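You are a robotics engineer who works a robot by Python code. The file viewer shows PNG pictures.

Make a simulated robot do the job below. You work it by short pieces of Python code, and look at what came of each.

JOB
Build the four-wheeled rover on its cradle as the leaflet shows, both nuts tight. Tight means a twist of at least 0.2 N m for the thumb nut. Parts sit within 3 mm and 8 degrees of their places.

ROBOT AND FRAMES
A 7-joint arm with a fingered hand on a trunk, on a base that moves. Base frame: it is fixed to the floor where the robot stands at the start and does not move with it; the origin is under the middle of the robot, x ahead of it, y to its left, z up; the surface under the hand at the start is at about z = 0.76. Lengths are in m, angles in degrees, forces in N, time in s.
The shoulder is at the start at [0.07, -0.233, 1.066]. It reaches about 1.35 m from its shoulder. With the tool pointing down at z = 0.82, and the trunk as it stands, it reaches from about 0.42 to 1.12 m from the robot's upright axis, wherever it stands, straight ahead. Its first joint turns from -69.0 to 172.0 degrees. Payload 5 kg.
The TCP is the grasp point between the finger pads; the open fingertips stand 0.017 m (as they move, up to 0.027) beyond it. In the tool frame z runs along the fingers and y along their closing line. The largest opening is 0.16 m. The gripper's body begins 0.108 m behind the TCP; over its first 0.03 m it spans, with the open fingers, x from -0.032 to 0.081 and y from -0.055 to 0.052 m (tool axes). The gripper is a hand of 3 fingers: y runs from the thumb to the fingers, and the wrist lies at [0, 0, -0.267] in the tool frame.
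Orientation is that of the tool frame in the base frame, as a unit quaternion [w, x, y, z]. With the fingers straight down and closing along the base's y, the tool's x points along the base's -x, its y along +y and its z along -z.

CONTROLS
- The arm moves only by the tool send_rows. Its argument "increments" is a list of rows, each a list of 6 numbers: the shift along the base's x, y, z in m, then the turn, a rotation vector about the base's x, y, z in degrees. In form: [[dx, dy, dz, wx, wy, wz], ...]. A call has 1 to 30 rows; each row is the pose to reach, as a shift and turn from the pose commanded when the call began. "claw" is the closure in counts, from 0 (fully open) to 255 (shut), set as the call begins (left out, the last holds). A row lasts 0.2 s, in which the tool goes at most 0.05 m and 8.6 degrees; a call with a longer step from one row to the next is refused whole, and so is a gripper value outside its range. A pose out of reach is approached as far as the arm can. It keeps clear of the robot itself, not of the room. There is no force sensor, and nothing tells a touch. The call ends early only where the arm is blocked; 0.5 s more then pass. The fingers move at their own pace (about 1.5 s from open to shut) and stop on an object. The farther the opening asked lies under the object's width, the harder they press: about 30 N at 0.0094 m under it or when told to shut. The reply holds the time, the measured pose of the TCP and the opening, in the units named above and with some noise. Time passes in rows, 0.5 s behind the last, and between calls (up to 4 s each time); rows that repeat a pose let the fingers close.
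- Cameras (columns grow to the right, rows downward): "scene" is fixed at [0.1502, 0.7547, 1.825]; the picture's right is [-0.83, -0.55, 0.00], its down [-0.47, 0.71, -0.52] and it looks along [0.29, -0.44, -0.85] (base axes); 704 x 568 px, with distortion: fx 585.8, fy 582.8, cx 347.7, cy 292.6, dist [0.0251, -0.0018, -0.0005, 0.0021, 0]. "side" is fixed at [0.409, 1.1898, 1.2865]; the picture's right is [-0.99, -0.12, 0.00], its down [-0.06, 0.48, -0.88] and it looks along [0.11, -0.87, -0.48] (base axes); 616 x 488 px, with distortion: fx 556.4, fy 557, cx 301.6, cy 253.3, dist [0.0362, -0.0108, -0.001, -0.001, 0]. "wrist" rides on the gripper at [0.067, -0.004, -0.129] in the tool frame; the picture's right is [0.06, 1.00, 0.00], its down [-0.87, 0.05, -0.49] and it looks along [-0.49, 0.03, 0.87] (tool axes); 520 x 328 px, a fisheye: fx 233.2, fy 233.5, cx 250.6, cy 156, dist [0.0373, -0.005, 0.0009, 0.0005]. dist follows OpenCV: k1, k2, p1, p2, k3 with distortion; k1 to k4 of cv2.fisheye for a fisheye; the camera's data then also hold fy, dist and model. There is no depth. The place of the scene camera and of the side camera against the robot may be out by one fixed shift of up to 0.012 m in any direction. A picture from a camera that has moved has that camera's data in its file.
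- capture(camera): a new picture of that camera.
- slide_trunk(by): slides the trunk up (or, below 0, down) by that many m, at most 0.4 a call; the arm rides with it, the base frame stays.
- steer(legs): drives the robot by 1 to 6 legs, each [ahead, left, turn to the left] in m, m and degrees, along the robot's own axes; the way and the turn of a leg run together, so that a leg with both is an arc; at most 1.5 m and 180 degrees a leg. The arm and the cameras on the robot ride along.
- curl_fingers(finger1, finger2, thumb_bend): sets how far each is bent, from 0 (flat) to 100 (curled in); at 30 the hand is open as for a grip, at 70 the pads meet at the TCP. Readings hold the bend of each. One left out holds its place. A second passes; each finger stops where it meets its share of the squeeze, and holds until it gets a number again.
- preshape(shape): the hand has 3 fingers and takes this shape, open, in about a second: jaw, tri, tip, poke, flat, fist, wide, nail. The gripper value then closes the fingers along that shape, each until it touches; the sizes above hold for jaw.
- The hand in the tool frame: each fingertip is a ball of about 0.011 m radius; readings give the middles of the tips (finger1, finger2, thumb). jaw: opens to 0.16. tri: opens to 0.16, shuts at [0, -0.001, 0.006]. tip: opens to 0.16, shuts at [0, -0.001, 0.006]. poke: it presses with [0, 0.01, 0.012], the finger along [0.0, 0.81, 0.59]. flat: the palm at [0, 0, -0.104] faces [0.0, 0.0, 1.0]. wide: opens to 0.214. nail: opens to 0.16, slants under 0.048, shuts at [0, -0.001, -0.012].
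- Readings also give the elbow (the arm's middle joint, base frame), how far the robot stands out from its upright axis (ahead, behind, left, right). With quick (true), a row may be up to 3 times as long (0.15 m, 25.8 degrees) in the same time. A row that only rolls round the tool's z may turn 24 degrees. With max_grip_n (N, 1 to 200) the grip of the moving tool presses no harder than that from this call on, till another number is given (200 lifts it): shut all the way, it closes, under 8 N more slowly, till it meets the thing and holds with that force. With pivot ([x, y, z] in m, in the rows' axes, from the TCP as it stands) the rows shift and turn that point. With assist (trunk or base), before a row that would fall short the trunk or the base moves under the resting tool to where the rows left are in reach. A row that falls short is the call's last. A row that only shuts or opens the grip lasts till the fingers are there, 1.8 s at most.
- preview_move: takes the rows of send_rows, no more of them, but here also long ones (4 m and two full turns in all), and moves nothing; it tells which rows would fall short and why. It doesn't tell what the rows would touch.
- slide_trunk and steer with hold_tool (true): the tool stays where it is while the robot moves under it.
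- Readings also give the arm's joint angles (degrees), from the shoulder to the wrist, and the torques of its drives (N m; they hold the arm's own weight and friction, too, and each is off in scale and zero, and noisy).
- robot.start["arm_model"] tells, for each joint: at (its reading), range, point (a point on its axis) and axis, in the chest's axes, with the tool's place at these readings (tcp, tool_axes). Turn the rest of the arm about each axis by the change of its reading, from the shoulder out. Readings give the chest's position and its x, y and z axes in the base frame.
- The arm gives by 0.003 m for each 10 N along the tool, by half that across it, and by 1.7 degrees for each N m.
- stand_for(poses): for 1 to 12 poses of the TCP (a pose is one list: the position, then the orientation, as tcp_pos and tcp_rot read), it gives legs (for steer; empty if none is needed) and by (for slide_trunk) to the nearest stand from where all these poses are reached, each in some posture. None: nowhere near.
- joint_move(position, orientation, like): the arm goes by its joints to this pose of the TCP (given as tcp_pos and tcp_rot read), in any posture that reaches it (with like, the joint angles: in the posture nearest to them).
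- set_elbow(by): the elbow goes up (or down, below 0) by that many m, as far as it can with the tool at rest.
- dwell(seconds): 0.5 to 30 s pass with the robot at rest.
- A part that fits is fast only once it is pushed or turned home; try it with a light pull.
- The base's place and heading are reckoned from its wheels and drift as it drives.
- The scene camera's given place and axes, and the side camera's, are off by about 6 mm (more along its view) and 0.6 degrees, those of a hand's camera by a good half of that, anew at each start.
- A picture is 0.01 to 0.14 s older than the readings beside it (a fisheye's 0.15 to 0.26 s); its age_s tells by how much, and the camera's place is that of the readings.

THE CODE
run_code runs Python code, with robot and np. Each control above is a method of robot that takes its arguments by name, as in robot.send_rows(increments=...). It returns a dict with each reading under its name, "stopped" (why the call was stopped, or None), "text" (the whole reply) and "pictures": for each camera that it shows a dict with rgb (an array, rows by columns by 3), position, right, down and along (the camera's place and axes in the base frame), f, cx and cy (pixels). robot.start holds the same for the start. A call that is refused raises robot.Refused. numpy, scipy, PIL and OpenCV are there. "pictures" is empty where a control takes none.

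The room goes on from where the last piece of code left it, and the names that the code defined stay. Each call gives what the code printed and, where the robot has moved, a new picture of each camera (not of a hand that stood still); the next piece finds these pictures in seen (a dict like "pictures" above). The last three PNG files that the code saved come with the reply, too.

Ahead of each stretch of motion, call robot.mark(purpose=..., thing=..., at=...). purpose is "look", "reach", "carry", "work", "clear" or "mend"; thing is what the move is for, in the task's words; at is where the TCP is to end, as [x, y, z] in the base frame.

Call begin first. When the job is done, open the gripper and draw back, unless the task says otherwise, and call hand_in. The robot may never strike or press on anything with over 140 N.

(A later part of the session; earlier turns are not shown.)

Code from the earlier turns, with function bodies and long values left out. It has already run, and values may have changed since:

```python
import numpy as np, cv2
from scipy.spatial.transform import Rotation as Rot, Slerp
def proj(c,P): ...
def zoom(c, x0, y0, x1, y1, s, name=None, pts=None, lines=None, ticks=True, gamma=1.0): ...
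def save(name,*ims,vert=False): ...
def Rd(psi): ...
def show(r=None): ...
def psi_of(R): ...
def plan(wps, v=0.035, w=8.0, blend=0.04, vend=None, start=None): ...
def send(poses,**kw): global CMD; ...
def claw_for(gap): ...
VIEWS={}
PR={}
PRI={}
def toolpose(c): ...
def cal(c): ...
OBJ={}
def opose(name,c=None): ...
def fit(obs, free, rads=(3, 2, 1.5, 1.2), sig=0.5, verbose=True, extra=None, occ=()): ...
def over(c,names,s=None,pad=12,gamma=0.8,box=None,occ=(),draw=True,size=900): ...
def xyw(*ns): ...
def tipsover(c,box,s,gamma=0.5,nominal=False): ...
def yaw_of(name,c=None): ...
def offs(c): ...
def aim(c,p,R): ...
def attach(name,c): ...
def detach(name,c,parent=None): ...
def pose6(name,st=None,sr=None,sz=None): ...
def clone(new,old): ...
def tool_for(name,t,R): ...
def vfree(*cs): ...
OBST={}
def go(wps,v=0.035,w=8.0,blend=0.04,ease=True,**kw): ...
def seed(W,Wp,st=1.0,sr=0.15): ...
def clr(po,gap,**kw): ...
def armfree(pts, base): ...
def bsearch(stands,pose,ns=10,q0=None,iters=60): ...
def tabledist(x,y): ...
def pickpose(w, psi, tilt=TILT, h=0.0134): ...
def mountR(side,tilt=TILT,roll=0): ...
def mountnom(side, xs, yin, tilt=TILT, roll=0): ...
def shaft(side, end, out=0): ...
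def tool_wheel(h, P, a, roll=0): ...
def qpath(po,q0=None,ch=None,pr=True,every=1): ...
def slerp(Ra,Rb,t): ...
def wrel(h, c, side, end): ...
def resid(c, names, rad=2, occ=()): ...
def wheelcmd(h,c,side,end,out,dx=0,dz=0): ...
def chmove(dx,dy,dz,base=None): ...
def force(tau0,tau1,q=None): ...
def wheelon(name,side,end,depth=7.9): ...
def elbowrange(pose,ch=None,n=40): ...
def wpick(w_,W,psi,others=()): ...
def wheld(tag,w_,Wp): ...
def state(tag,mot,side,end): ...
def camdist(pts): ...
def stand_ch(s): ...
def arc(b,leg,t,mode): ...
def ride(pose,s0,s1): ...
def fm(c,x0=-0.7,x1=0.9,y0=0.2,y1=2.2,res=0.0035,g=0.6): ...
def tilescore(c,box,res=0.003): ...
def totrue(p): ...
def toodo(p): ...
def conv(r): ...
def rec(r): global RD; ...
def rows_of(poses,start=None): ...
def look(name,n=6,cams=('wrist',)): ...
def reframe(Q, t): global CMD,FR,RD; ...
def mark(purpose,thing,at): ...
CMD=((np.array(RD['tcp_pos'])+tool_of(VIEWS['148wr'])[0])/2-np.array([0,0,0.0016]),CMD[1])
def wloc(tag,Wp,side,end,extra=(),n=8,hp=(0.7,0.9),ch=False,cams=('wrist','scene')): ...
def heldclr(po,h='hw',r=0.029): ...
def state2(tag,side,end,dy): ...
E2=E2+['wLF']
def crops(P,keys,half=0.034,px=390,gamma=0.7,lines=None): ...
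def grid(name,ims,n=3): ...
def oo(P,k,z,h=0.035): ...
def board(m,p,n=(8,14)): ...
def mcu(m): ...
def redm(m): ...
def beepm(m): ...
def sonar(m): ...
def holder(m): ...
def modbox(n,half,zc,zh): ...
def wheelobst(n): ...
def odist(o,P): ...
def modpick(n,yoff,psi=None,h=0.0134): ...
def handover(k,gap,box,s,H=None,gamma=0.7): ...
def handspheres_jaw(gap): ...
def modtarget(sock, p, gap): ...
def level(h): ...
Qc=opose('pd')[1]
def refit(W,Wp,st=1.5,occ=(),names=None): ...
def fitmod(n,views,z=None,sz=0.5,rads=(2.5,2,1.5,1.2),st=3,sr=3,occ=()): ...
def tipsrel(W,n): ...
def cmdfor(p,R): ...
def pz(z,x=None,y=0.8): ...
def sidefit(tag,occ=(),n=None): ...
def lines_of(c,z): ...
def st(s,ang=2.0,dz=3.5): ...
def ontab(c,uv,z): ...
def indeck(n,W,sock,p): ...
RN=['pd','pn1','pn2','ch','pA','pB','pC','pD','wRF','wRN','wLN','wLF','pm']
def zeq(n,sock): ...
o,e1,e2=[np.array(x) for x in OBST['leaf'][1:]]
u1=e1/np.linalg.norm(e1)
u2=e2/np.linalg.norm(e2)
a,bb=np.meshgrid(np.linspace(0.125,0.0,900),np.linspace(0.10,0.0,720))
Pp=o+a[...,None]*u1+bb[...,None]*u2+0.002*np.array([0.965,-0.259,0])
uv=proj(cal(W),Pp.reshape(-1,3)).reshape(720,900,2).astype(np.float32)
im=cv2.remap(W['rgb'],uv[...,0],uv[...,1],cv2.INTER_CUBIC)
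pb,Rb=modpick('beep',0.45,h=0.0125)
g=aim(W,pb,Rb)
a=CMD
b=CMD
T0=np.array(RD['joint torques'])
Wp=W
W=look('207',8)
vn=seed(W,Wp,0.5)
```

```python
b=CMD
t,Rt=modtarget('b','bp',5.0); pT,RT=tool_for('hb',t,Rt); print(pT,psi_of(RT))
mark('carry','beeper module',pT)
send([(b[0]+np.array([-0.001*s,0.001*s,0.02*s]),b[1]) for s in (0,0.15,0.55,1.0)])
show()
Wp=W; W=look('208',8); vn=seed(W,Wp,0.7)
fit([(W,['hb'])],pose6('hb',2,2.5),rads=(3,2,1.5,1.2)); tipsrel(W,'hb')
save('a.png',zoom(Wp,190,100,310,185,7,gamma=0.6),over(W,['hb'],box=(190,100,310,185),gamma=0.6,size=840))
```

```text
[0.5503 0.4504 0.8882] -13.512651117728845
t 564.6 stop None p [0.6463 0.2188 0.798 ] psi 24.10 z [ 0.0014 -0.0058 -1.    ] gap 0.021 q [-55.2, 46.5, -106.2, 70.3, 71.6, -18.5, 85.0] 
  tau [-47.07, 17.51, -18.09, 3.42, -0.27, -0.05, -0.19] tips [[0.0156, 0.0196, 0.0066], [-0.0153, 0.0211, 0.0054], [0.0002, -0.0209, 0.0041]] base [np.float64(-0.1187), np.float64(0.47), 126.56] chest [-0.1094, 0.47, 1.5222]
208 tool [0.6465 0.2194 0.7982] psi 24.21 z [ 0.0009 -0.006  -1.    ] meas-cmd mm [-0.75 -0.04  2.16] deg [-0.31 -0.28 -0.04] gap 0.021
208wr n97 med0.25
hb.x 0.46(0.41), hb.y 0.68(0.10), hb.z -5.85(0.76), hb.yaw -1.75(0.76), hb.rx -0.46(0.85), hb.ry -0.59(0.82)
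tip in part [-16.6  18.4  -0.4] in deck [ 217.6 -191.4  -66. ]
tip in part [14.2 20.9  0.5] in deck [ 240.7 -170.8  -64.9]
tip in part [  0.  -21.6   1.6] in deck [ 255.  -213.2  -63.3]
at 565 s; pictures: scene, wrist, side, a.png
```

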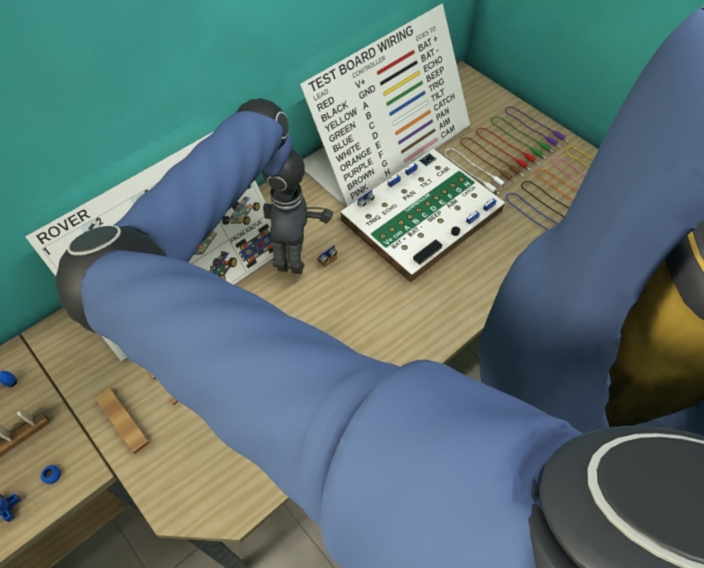

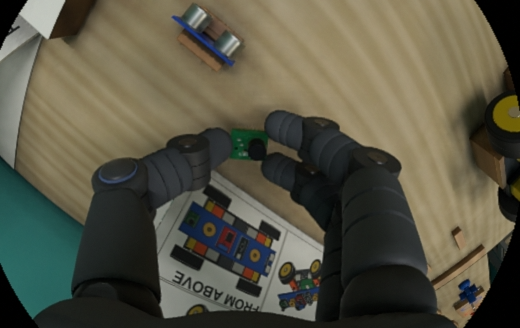

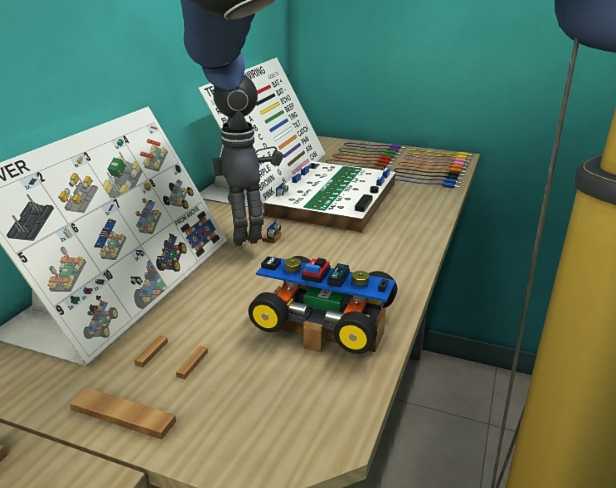

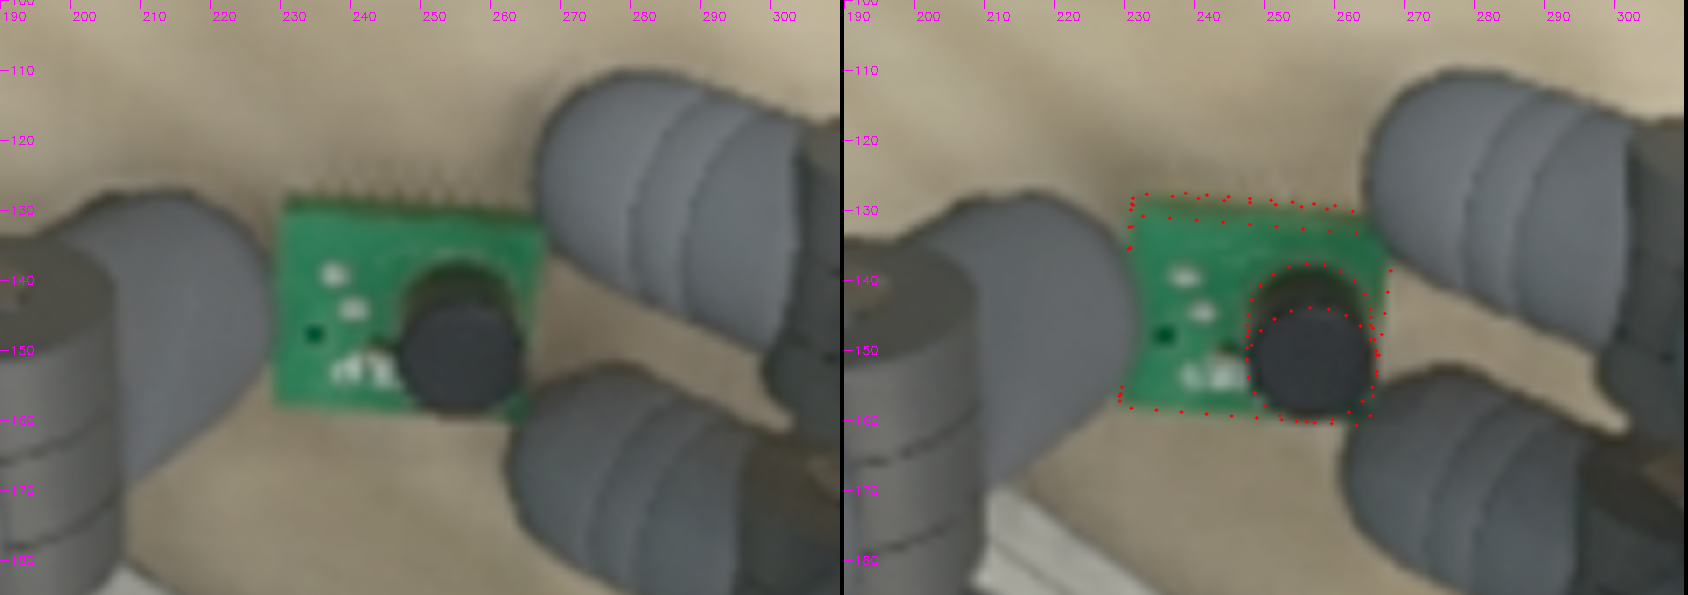

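```python
dpv=np.array([0.5,2.8,3.0])*1e-3; dRv=Rot.from_rotvec(np.radians([-0.2,-0.2,-0.3])).as_matrix()
PR['hb.rx']=0; PR['hb.ry']=-0.3
t,Rt=modtarget('b','bp',5.0); t=t+Qc@np.array([0,-0.0004,0]); pT,RT=tool_for('hb',t,Rt); hv=cmdfor(pT,RT); print(hv[0])
b=CMD
wps=[(b[0]+[-0.004,0.01,0.045],b[1]),(np.array([0.60,0.34,0.90]),Rd(3)),(hv[0]+[0.004,-0.010,0.022],hv[1]),(hv[0]+[0,0,0.008],hv[1]),hv]
po=plan(wps,v=0.03,w=7,blend=0.03); print(len(po)); clr(po,0.021,skip=('beep',))
go(wps,v=0.03,w=7,blend=0.03)
show(); OBST.pop('beep',None)
Wp=W; W=look('209',8); look('209',10,('side',))
refit(W,VIEWS['193wr'],st=1.5,occ=['hb'],names=RN)
fit([(W,['hb'])],pose6('hb',0.7,1.0),rads=(2,1.5,1.2))
indeck('hb',W,'b','bp')
save('a.png',over(W,E2+['hb'],box=(195,75,305,185),gamma=0.5),zoom(W,195,75,305,185,8,gamma=0.5))
```

```text
[0.5491 0.4467 0.8855]
14
{'deck': (11.3, 13, 49), 'skB': (4.9, 13, 12), 'stud2': (6.4, 13, 0)} rows 14 ik err 0.0000 margin (8.4, 5, array([ -56.,   61., -105.,   94.,   76.,  -17.,   92.])) q end [ -48.   73. -106.  108.   70.  -18.  109.]
t 567.7 stop None p [0.548  0.4472 0.8866] psi -12.73 z [-0.006   0.0005 -1.    ] gap 0.021 q [-50.2, 72.5, -104.1, 108.5, 70.3, -18.1, 107.7] 
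  tau [-27.43, 26.06, -19.17, 4.76, -0.27, -0.1, -0.28] tips [[0.0156, 0.0196, 0.0066], [-0.0153, 0.0211, 0.0054], [0.0002, -0.0209, 0.0041]] base [np.float64(-0.1186), np.float64(0.47), 126.56] chest [-0.1101, 0.473, 1.5179]
209 tool [0.5486 0.4483 0.8868] psi -12.74 z [-0.0046 -0.001  -1.    ] meas-cmd mm [-0.53  1.62  1.3 ] deg [-0.31 -0.25 -0.16] gap 0.021
209wr n519 med0.36

offs [0.3  1.59 1.26] [-0.57  0.34 -0.54]
209wr n91 med0.22
hb.x 0.23(0.27), hb.y 0.56(0.08), hb.z -5.54(0.49), hb.yaw -1.77(0.55), hb.rx -0.09(0.65), hb.ry -0.39(0.58)
pin tips over socket [-0.22 -1.91  3.57] rot [-0.58  0.33 -0.26]
at 568 s; pictures: scene, wrist, side, a.png
```

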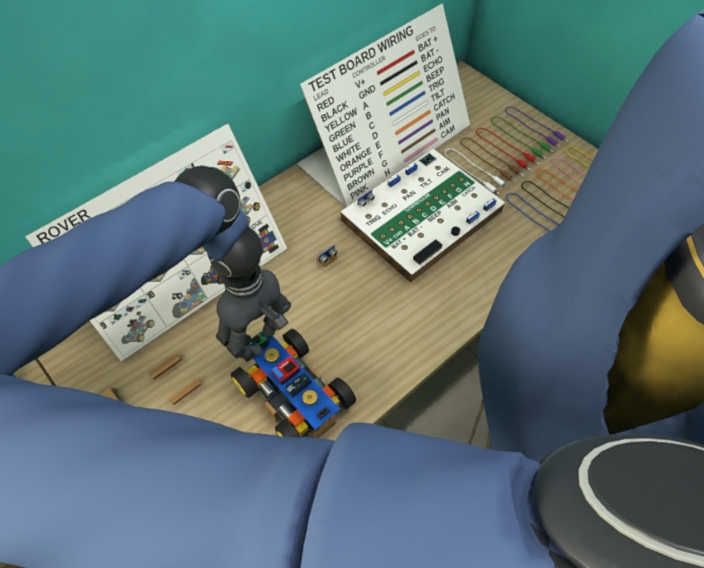

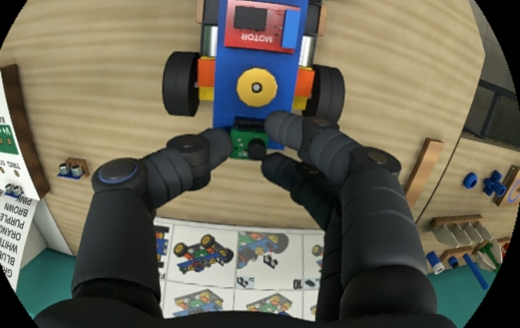

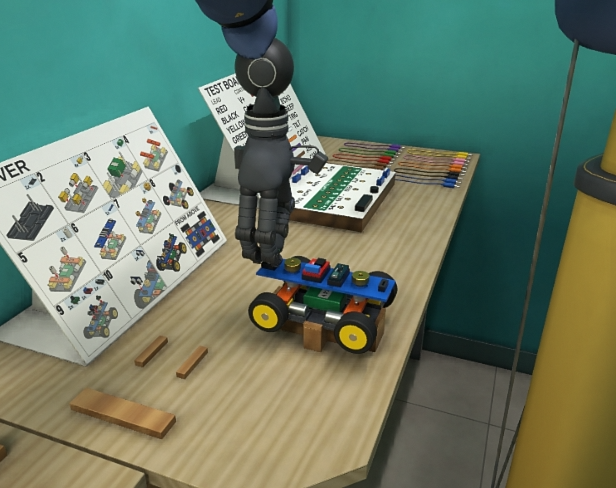

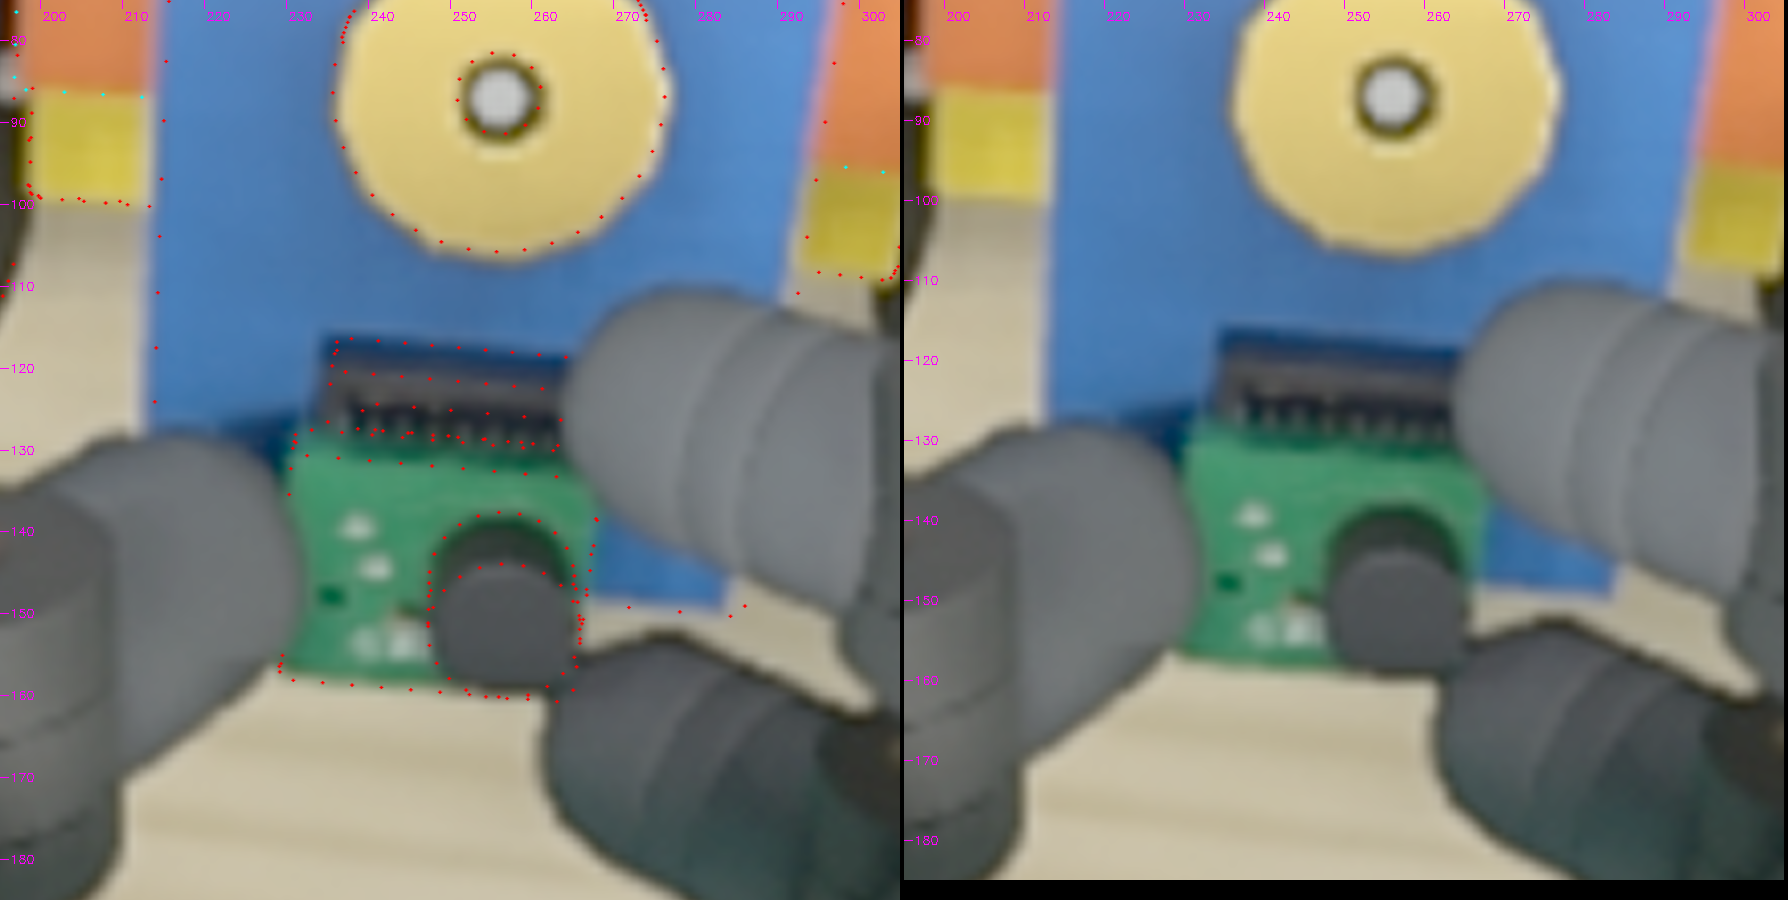

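```python
print({k:round(PR['pd.'+k],2) for k in('x','y','z','yaw','rx','ry')},OBJ['pd'],OBJ['pn1'],OBJ['pn2'])
for k,s in(('pd.x',0.7),('pd.y',0.7),('pd.yaw',0.7)): PRI[k]=(PR[k],s)
vs=[VIEWS[k] for k in('209wr','201wr','193wr')]
vv=sum([[ 'v'+c['name']+'.'+k for k in('x','y','z','yaw','rx','ry')] for c in vs],[]); print(vfree(W))
fit([(c,RN) for c in vs],['pd.x','pd.y','pd.yaw'],rads=(2,1.5,1.2),occ=E2+['hb'])
vn=[k for k in vfree(W)]
for k in vn[:3]: PRI[k]=(PR[k],1.0)
for k in vn[3:]: PRI[k]=(0,0.3)
fit([(W,RN)],vn,rads=(2,1.5,1.2),occ=E2+['hb'])
print('offs',offs(W)[0]*1e3); indeck('hb',W,'b','bp')
fit([(W,['pd','pr'])],vn,rads=(2,1.5,1.2),occ=E2+['hb'])
print('offs',offs(W)[0]*1e3); indeck('hb',W,'b','bp')
save('a.png',over(W,E2+['hb'],box=(195,75,305,185),gamma=0.5))
```

```text
{'x': 0.34, 'y': 0.15, 'z': 53.81, 'yaw': 0.33, 'rx': -0.01, 'ry': 0.02} {'model': 'deck', 'parent': 'ch'} {'model': 'nut', 'parent': 'ch'} {'model': 'nut', 'parent': 'ch'}
['v209wr.x', 'v209wr.y', 'v209wr.z', 'v209wr.rx', 'v209wr.ry', 'v209wr.rz']
209wr n538 med0.36 | 201wr n786 med0.34 | 193wr n721 med0.32
pd.x 0.30(0.03), pd.y -0.13(0.03), pd.yaw -0.01(0.03)
209wr n542 med0.36

offs [0.2063 1.4861 1.2341]
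pin tips over socket [-0.21 -1.14  3.54] rot [-0.35  0.24  0.18]
209wr n221 med0.28

offs [0.3217 1.8222 1.443 ]
pin tips over socket [-0.04 -0.63  3.76] rot [ 0.16 -0.23  0.5 ]
at 568 s; pictures: a.png
```

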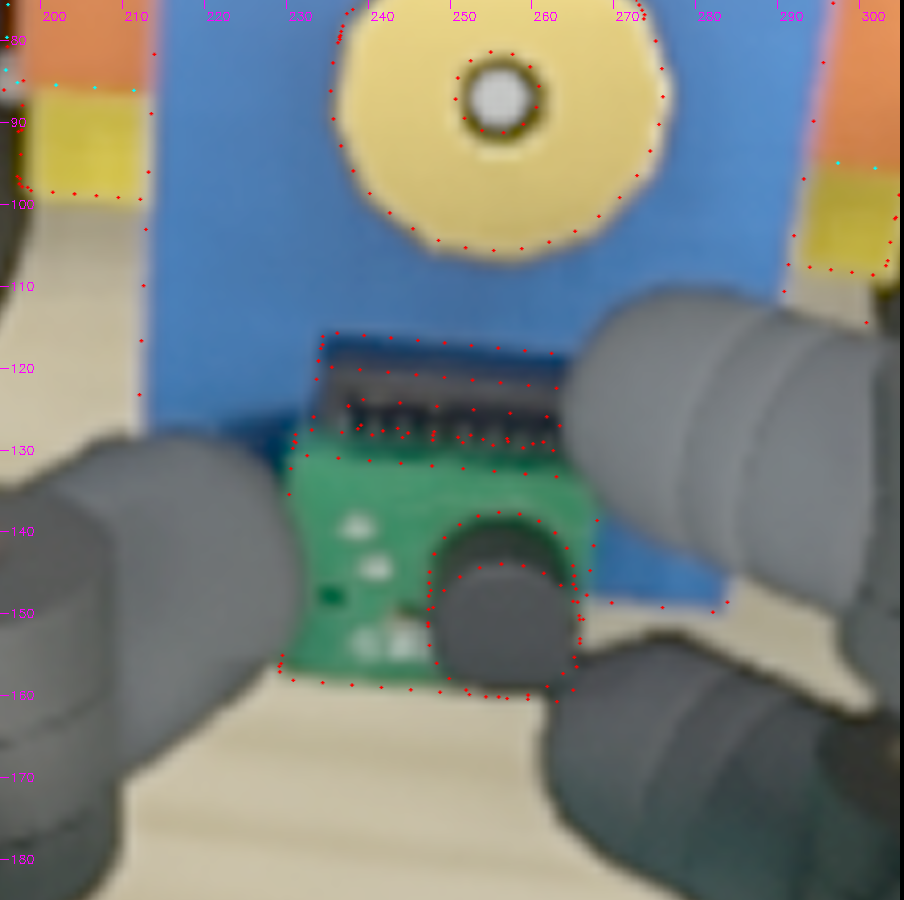

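```python
Qc=opose('pd')[1]; yd=yaw_of('pd')
T0=np.array(RD['joint torques']); b=CMD
send([chmove(0,0.7*sx,-dz,b) for sx,dz in ((0.7,1),(1,2.5),(1,4.2),(1,5.6),(1,6.4))])
show(); print(force(T0,RD['joint torques']))
Wp=W; W=look('210',8); look('210',10,('side',))
def refitd(W,Wp,st=1.5,occ=(),names=('pd','pr','pm')):
    refit(W,Wp,st,occ,RN); vn=vfree(W)
    for k in vn[:3]: PRI[k]=(PR[k],1.0)
    fit([(W,list(names))],vn,rads=(2,1.5,1.2),occ=E2+list(occ)); print('offs',np.round(offs(W)[0]*1e3,2),np.round(np.degrees(Rot.from_matrix(offs(W)[1]).as_rotvec()),2))
refitd(W,Wp,occ=['hb'])
fit([(W,['hb'])],pose6('hb',0.7,1.5),rads=(2,1.5,1.2))
indeck('hb',W,'b','bp')
save('a.png',over(W,E2+['hb'],box=(205,100,295,175),gamma=0.5),zoom(W,205,100,295,175,10,gamma=0.5))
```

```text
t 569.0 stop None p [0.5495 0.4467 0.8819] psi -12.73 z [-0.006   0.0005 -1.    ] gap 0.021 q [-50.0, 72.3, -103.9, 108.1, 69.8, -18.3, 108.1] 
  tau [-25.94, 25.5, -17.17, 3.58, -0.23, -0.06, -0.3] tips [[0.0156, 0.0196, 0.0066], [-0.0153, 0.0211, 0.0054], [0.0002, -0.0209, 0.0041]] base [np.float64(-0.1186), np.float64(0.47), 126.56] chest [-0.1103, 0.4729, 1.5179]
[ 0.   0.2 -4.3]
210 tool [0.5496 0.4465 0.8823] psi -12.67 z [-0.0045 -0.0008 -1.    ] meas-cmd mm [ 0.33 -0.9   3.21] deg [-0.3  -0.26 -0.09] gap 0.021
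210wr n521 med0.40

offs [0.31 2.13 2.06] [-0.49  0.22 -0.45]
210wr n208 med0.26

offs [0.37 2.3  2.53] [ 0.07 -0.52 -0.23]
210wr n93 med0.19
hb.x 0.58(0.27), hb.y 0.74(0.08), hb.z -4.81(0.49), hb.yaw -1.77(0.57), hb.rx -0.27(0.72), hb.ry -0.76(0.65)
pin tips over socket [ 0.33  0.72 -0.82] rot [ 0.09 -0.71  0.39]
at 569 s; pictures: scene, wrist, side, a.png
```

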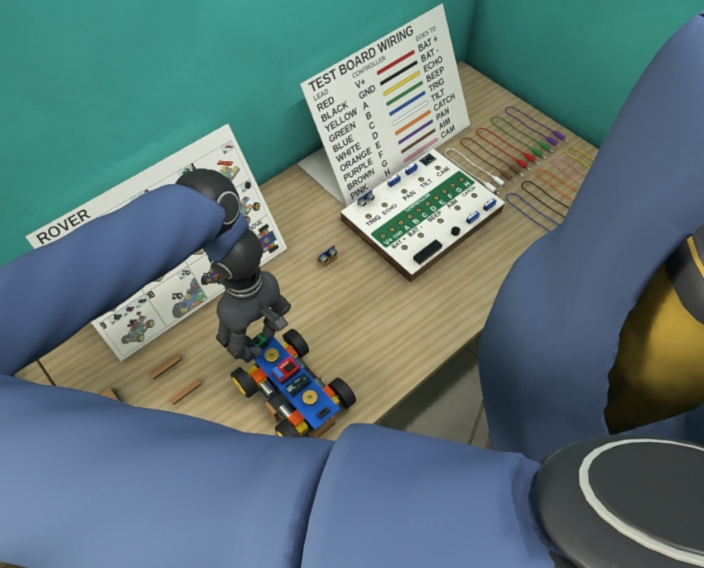

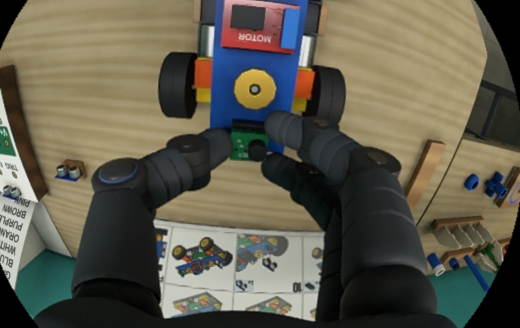

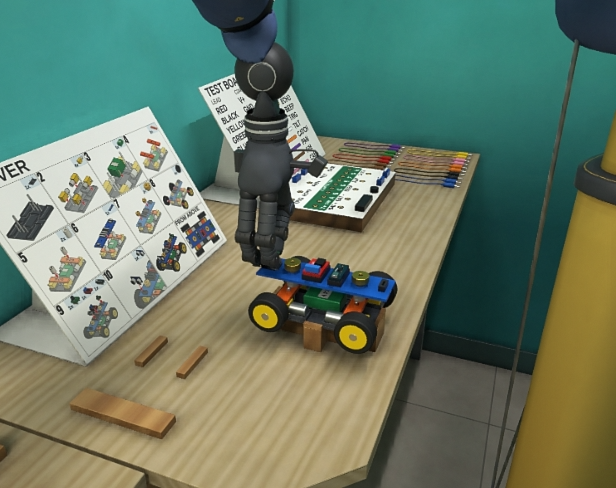

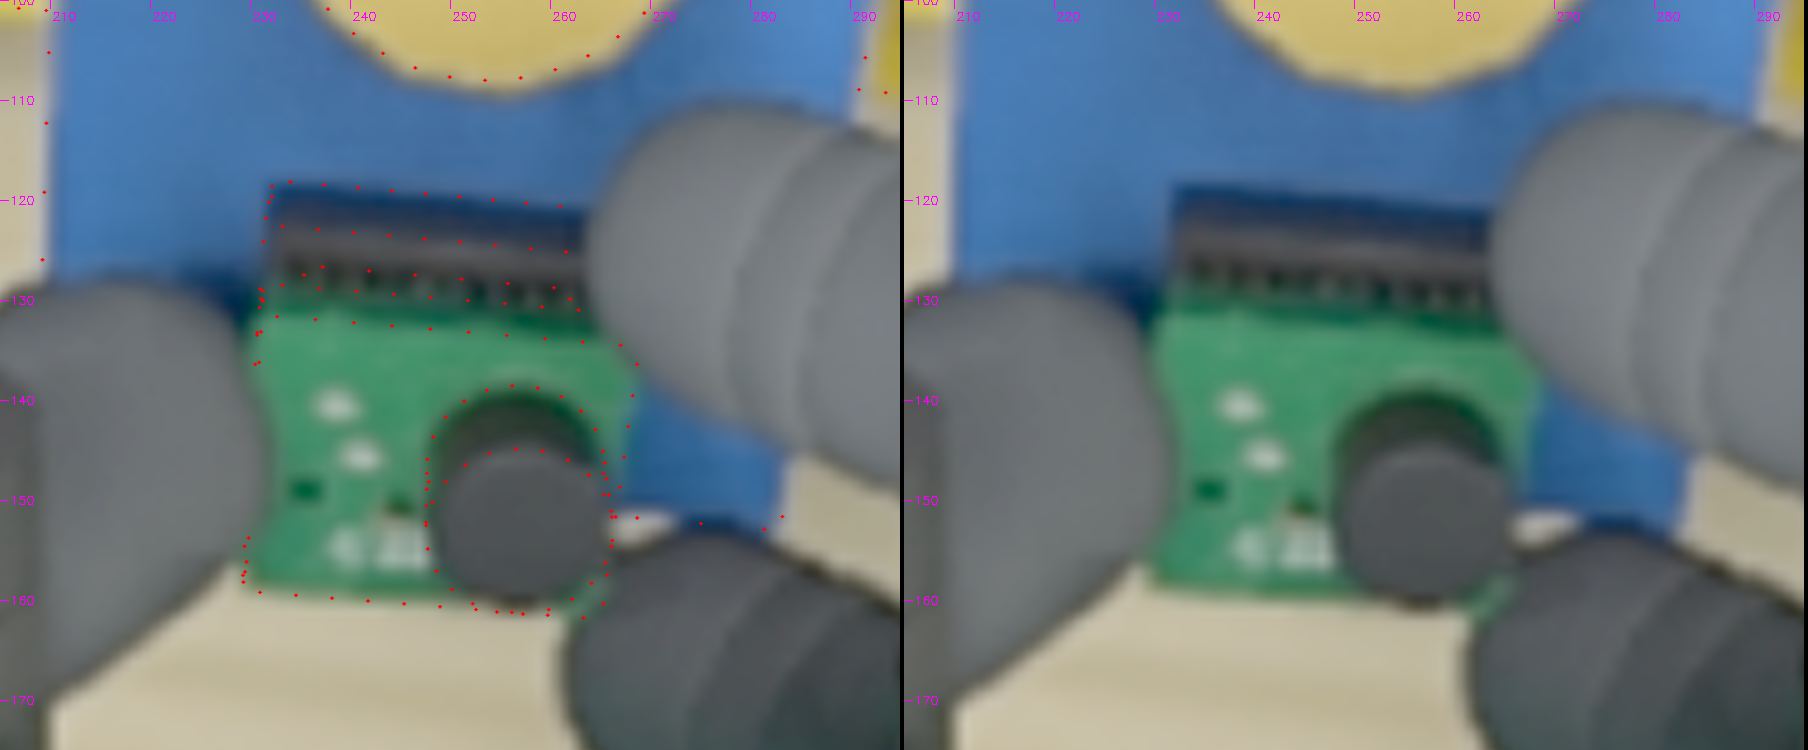

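```python
print({k:round(v,1) for k,v in PR.items() if k.split('.')[0] in('c','cr','ch','k','cd','cra')})
print(sorted(set(k.split('.')[0] for k in PR if not k.startswith('v'))))
print(OBJ['cr'],OBJ['ch'])
for k in('chassis','cradX','cradY','deck'): print(k,OBST[k])
early=[k for k in VIEWS if k.endswith('si')][:1]; print(early)
save('a.png',zoom(VIEWS['3si'],240,270,410,365,6,gamma=0.6),zoom(VIEWS['205si'],240,245,410,365,6,gamma=0.6),vert=True)
```

```text
{'c.hx': 82.2, 'c.hy': 49.2, 'c.t': 2.5, 'c.h': 6.8, 'c.pt': 3.4, 'c.x0': 15.0, 'c.y0': 26.0, 'c.bx': 30.0, 'c.by': 18.7, 'c.sx': 53.8, 'c.py': 16.4, 'c.ph': 32.1, 'c.sh': 64.4, 'c.sr': 3.1, 'c.pr': 2.2, 'c.th': 46.0, 'k.w': 6.2, 'k.ex': 83.4, 'k.ey': 25.6, 'k.sx': 13.8, 'k.sy': 49.7, 'k.h': 3.2, 'ch.x': 462.0, 'ch.y': 473.4, 'ch.z': 803.6, 'ch.yaw': -15.0, 'ch.rx': 0.0, 'ch.ry': 0.0, 'cr.x': 462.2, 'cr.y': 472.8, 'cr.z': 803.6, 'cr.yaw': -14.8, 'cr.rx': 0.0, 'cr.ry': 0.0}
['b', 'bat', 'beep', 'bp', 'c', 'ch', 'cr', 'd', 'dk', 'hA', 'hB', 'hC', 'hD', 'hb', 'hbat', 'hd', 'he', 'hm', 'hn1', 'hn2', 'ho', 'hol', 'hp1', 'hp2', 'hr', 'hs1', 'hs2', 'hw', 'k', 'm', 'mA', 'mB', 'mC', 'mD', 'mc', 'mcu', 'n', 'n1', 'n2', 'p', 'pA', 'pB', 'pC', 'pD', 'pbat', 'pd', 'pm', 'pn1', 'pn2', 'pp1', 'pp2', 'pr', 'ps1', 'ps2', 'r', 'r1', 'r2', 'rd', 'red', 's', 's1', 's2', 'scene', 'side', 'sn', 'son', 'sp1', 'sp2', 'tmp', 'tz', 'w', 'w1', 'w2', 'w3', 'w4', 'wLF', 'wLN', 'wRF', 'wRN']
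{'model': 'cradle', 'parent': None} {'model': 'chassis', 'parent': None}
chassis ('b', array([0.4618, 0.4726, 0.8134]), array([0.0822, 0.0493, 0.0132]), array([[ 0.9671,  0.2545,  0.    ],
       [-0.2545,  0.9671, -0.    ],
       [-0.    ,  0.    ,  1.    ]]))
cradX ('b', array([0.4618, 0.4726, 0.7837]), array([0.0896, 0.0257, 0.0231]), array([[ 0.9671,  0.2545,  0.    ],
       [-0.2545,  0.9671, -0.    ],
       [-0.    ,  0.    ,  1.    ]]))
cradY ('b', array([0.4618, 0.4726, 0.7837]), array([0.0138, 0.056 , 0.0231]), array([[ 0.9671,  0.2545,  0.    ],
       [-0.2545,  0.9671, -0.    ],
       [-0.    ,  0.    ,  1.    ]]))
deck ('b', array([0.4635, 0.4722, 0.8556]), array([0.1017, 0.028 , 0.002 ]), array([[ 0.9671,  0.2545,  0.    ],
       [-0.2545,  0.9671, -0.    ],
       [-0.    ,  0.    ,  1.    ]]))
['0si']
at 569 s; pictures: a.png
```

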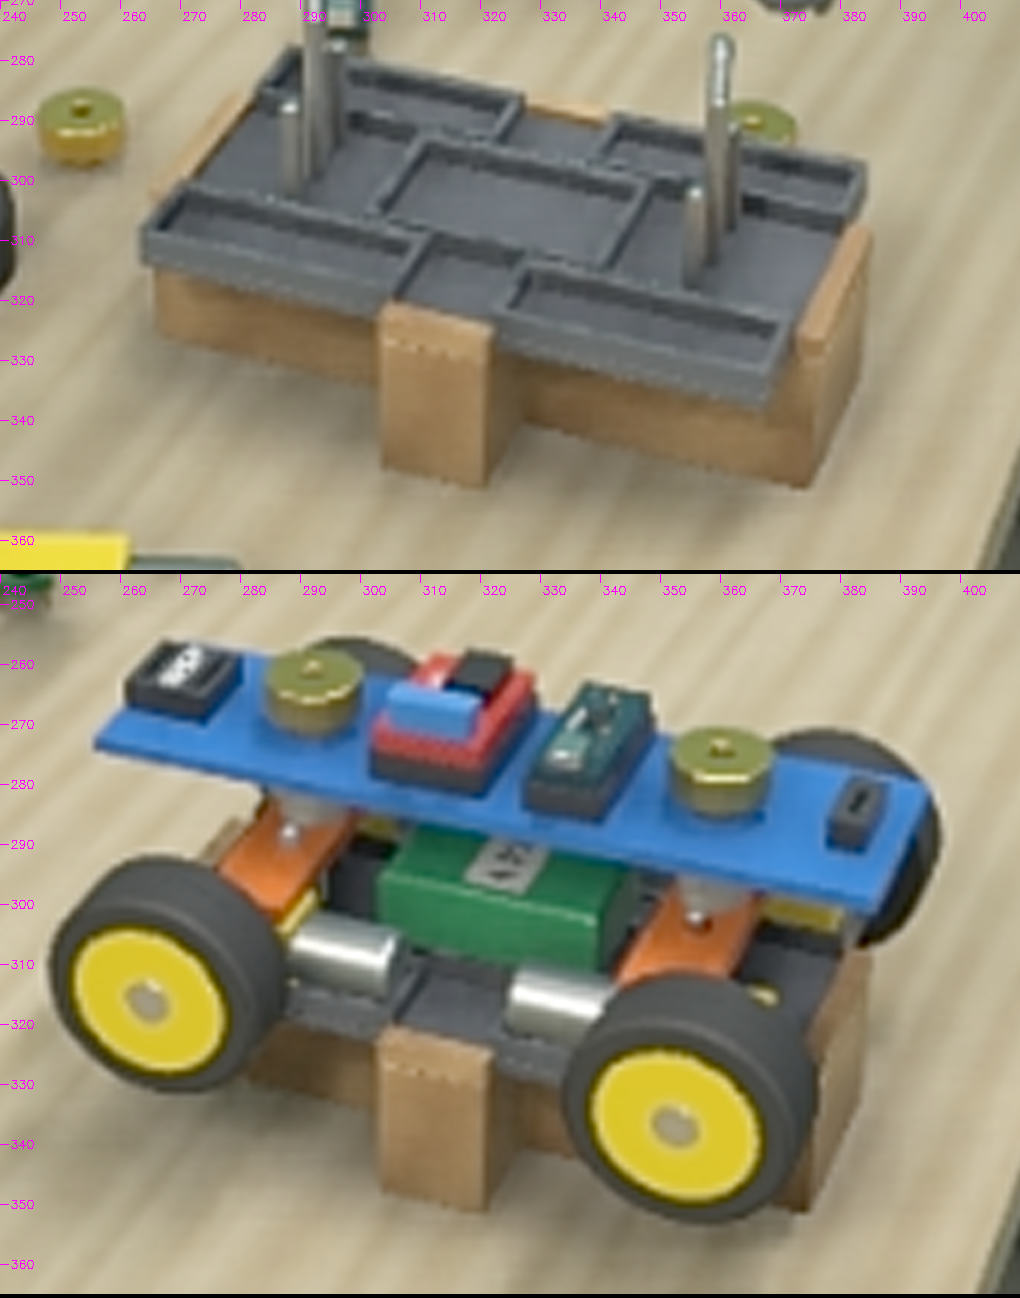

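```python
b=CMD
clone('pb','hb'); detach('pb',W,'pd')
dpv=np.array([0.4,2.4,1.8])*1e-3; dRv=Rot.from_rotvec(np.radians([-0.3,-0.2,-0.2])).as_matrix()
Rp=Rd(yd); xb=PR['d.bx']-2.0
mark('work','beeper module',pz(39,xb,20)[0])
upz=pz(51,xb+1.5,0.5)
send([b,b]+[(b[0]+(upz[0]-b[0])*s,slerp(b[1],upz[1],s)) for s in (0.2,0.6,1.0)],claw=claw_for(0.031),max_grip_n=30)
show()
send([pz(52,xb+0.7,7),pz(51.5,xb,16),pz(50,xb,20),pz(48,xb,20),pz(46.5,xb,20)],claw=claw_for(0.013))
show(); T2=np.array(RD['joint torques'])
Wp=W; W=look('211',6); look('211',8,('side',))
refitd(W,VIEWS['209wr'],occ=['pb'])
fitmod('pb',[W],z=19.3,sz=1.0); tipsrel(W,'pb'); zeq('pb','b')
save('a.png',over(W,E2+['pb'],box=(170,80,290,180),gamma=0.5),zoom(W,170,80,290,180,7.5,gamma=0.5))
```

```text
t 571.0 stop None p [0.549  0.447  0.9069] psi -14.93 z [-0.0018  0.0022 -1.    ] gap 0.0317 q [-51.8, 73.3, -104.3, 110.1, 72.2, -17.6, 108.7] 
  tau [-28.08, 24.62, -19.52, 3.93, -0.09, -0.05, -0.26] tips [[0.0144, 0.0256, 0.0058], [-0.0151, 0.0259, 0.006], [-0.0007, -0.0269, 0.0043]] base [np.float64(-0.1187), np.float64(0.47), 126.56] chest [-0.1103, 0.4729, 1.5179]
t 572.4 stop None p [0.5524 0.4665 0.905 ] psi -15.04 z [-0.0018  0.0022 -1.    ] gap 0.0136 q [-51.1, 75.1, -103.8, 110.6, 70.6, -17.3, 110.1] 
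  tau [-25.83, 25.98, -18.2, 4.22, -0.33, -0.17, -0.27] tips [[0.0152, 0.0163, 0.0062], [-0.0141, 0.0148, 0.0057], [-0.0001, -0.0174, 0.0044]] base [np.float64(-0.1186), np.float64(0.47), 126.56] chest [-0.1102, 0.4732, 1.5179]
211 tool [0.5543 0.4673 0.9052] psi -15.00 z [-0.0023  0.0026 -1.    ] meas-cmd mm [1.44 0.21 3.13] deg [-0.15 -0.07 -0.22] gap 0.0136
211wr n612 med0.34

offs [0.06 2.58 2.44] [-0.39  0.34 -0.64]
211wr n303 med0.26

offs [-0.24  2.6   2.81] [-0.11 -0.24 -0.46]
211wr n47 med0.18
pb.x 90.97(0.37), pb.y 0.30(0.15), pb.z 19.30(0.85), pb.yaw 0.66(1.04), pb.rx -0.07(1.73), pb.ry -2.43(2.28)
tip in part [-16.5  36.3  22.8] in deck [73.1 36.4 41.4]
tip in part [12.8 34.3 22.1] in deck [102.4  34.8  41.9]
tip in part [-1.7  2.3 23.8] in deck [88.2  2.6 43. ]
height at x=socket centre 19.44
at 573 s; pictures: scene, wrist, side, a.png
```

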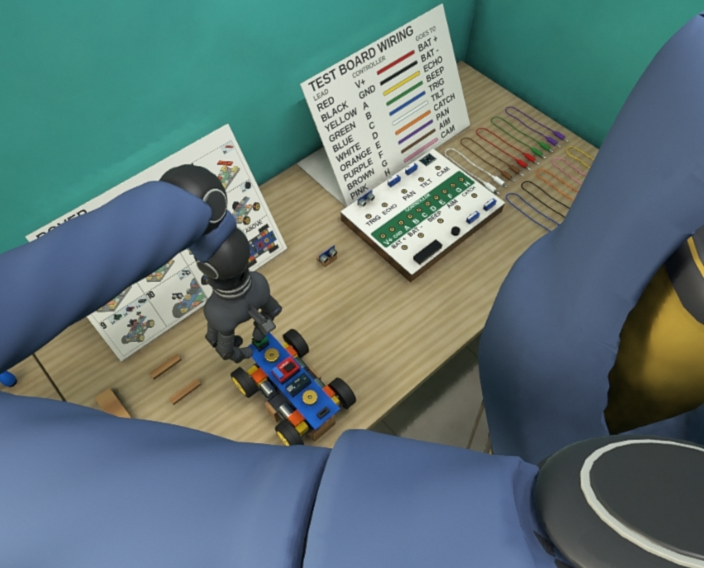

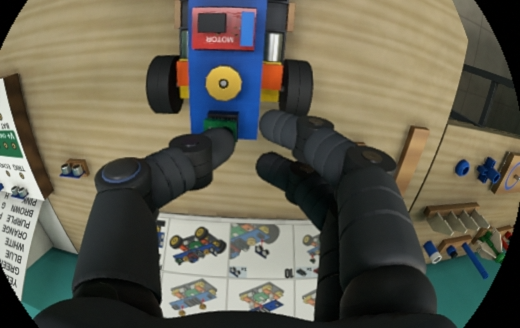

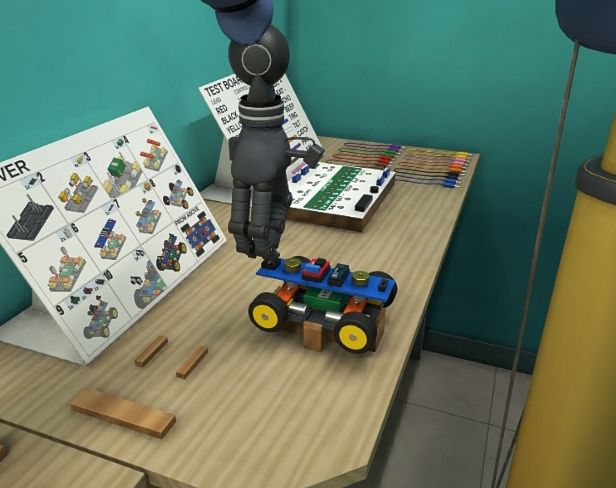

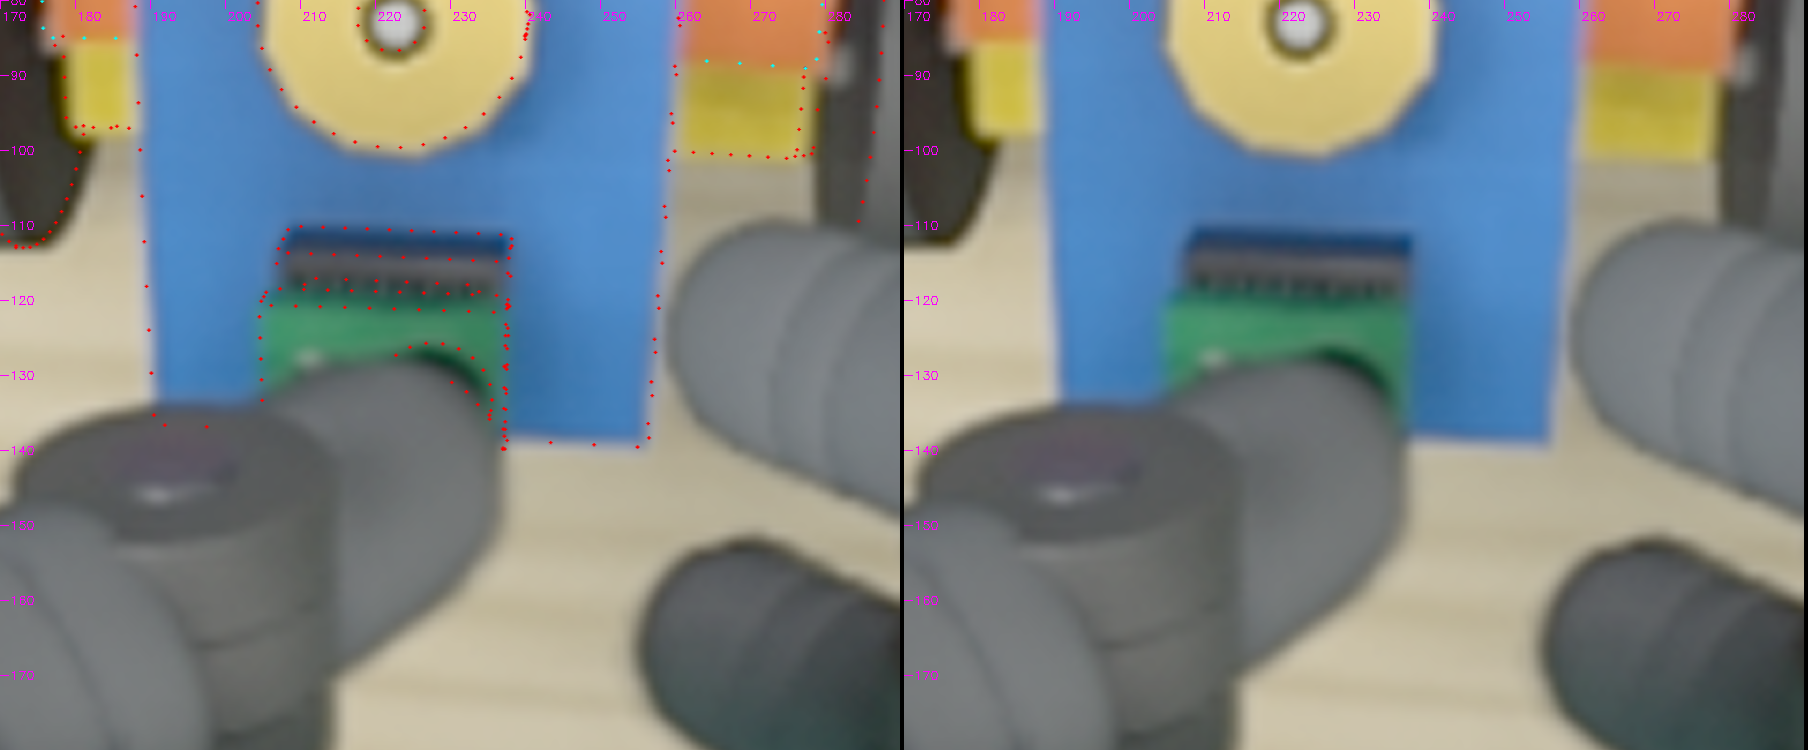

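```python
send([pz(z,xb+0.6,20) for z in (45,43.2,41.5,39.8,38,36.2,34.5,33,32)])
show(); print(force(T2,RD['joint torques']))
Wp=W; W=look('212',6); look('212',8,('side',))
refitd(W,Wp,st=3,occ=['pb'])
p,R=toolpose(W); zt=(Qc.T@(p-opose('pd')[0]))[2]*1e3; print('tcp z in deck',zt); PR['pb.z']=zt-23.3; PR['pb.ry']=0
fitmod('pb',[W],z=zt-23.3,sz=1.5); tipsrel(W,'pb'); zeq('pb','b')
save('a.png',over(W,E2+['pb'],box=(170,80,290,180),gamma=0.5),zoom(W,170,80,290,180,7.5,gamma=0.5))
d=VIEWS['212si']['rgb'].astype(int)-VIEWS['211si']['rgb'].astype(int)
save('b.png',cv2.resize(np.clip(128+3*d,0,255).astype(np.uint8)[230:370,230:420],None,fx=5,fy=5,interpolation=cv2.INTER_CUBIC))
```

```text
t 575.7 stop None p [0.5522 0.4658 0.8982] psi -15.16 z [-0.0015 -0.0139 -0.9999] gap 0.0127 q [-50.6, 75.1, -103.5, 109.8, 68.8, -17.0, 111.4] 
  tau [-16.13, 24.41, -10.17, -1.1, -0.09, -1.38, -0.29] tips [[0.0148, 0.0168, 0.0056], [-0.0153, 0.0165, 0.0057], [-0.0003, -0.017, 0.0033]] base [np.float64(-0.1187), np.float64(0.47), 126.56] chest [-0.1129, 0.4731, 1.5204]
[  4.    2.1 -22.7]
212 tool [0.5532 0.4656 0.8981] psi -15.11 z [-0.0021 -0.0117 -0.9999] meas-cmd mm [-0.24 -1.37 10.54] deg [-0.97 -0.08 -0.34] gap 0.0127
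212wr n610 med0.36

offs [-0.8   0.55  9.48] [-1.14  0.49 -0.88]
212wr n303 med0.31

offs [-1.05  0.62  9.95] [-0.88 -0.19 -0.7 ]
tcp z in deck 40.15408685670173
212wr n60 med0.25
pb.x 90.23(0.48), pb.y 0.25(0.12), pb.z 15.47(1.17), pb.yaw 0.41(0.79), pb.rx 0.14(1.34), pb.ry -2.92(2.03)
tip in part [-15.1  34.7  19.6] in deck [73.9 34.8 34.4]
tip in part [15.  33.9 18.1] in deck [104.   34.2  34.3]
tip in part [-0.4  0.7 21.6] in deck [88.7  0.9 37. ]
height at x=socket centre 14.27
at 576 s; pictures: scene, wrist, side, a.png, b.png
```

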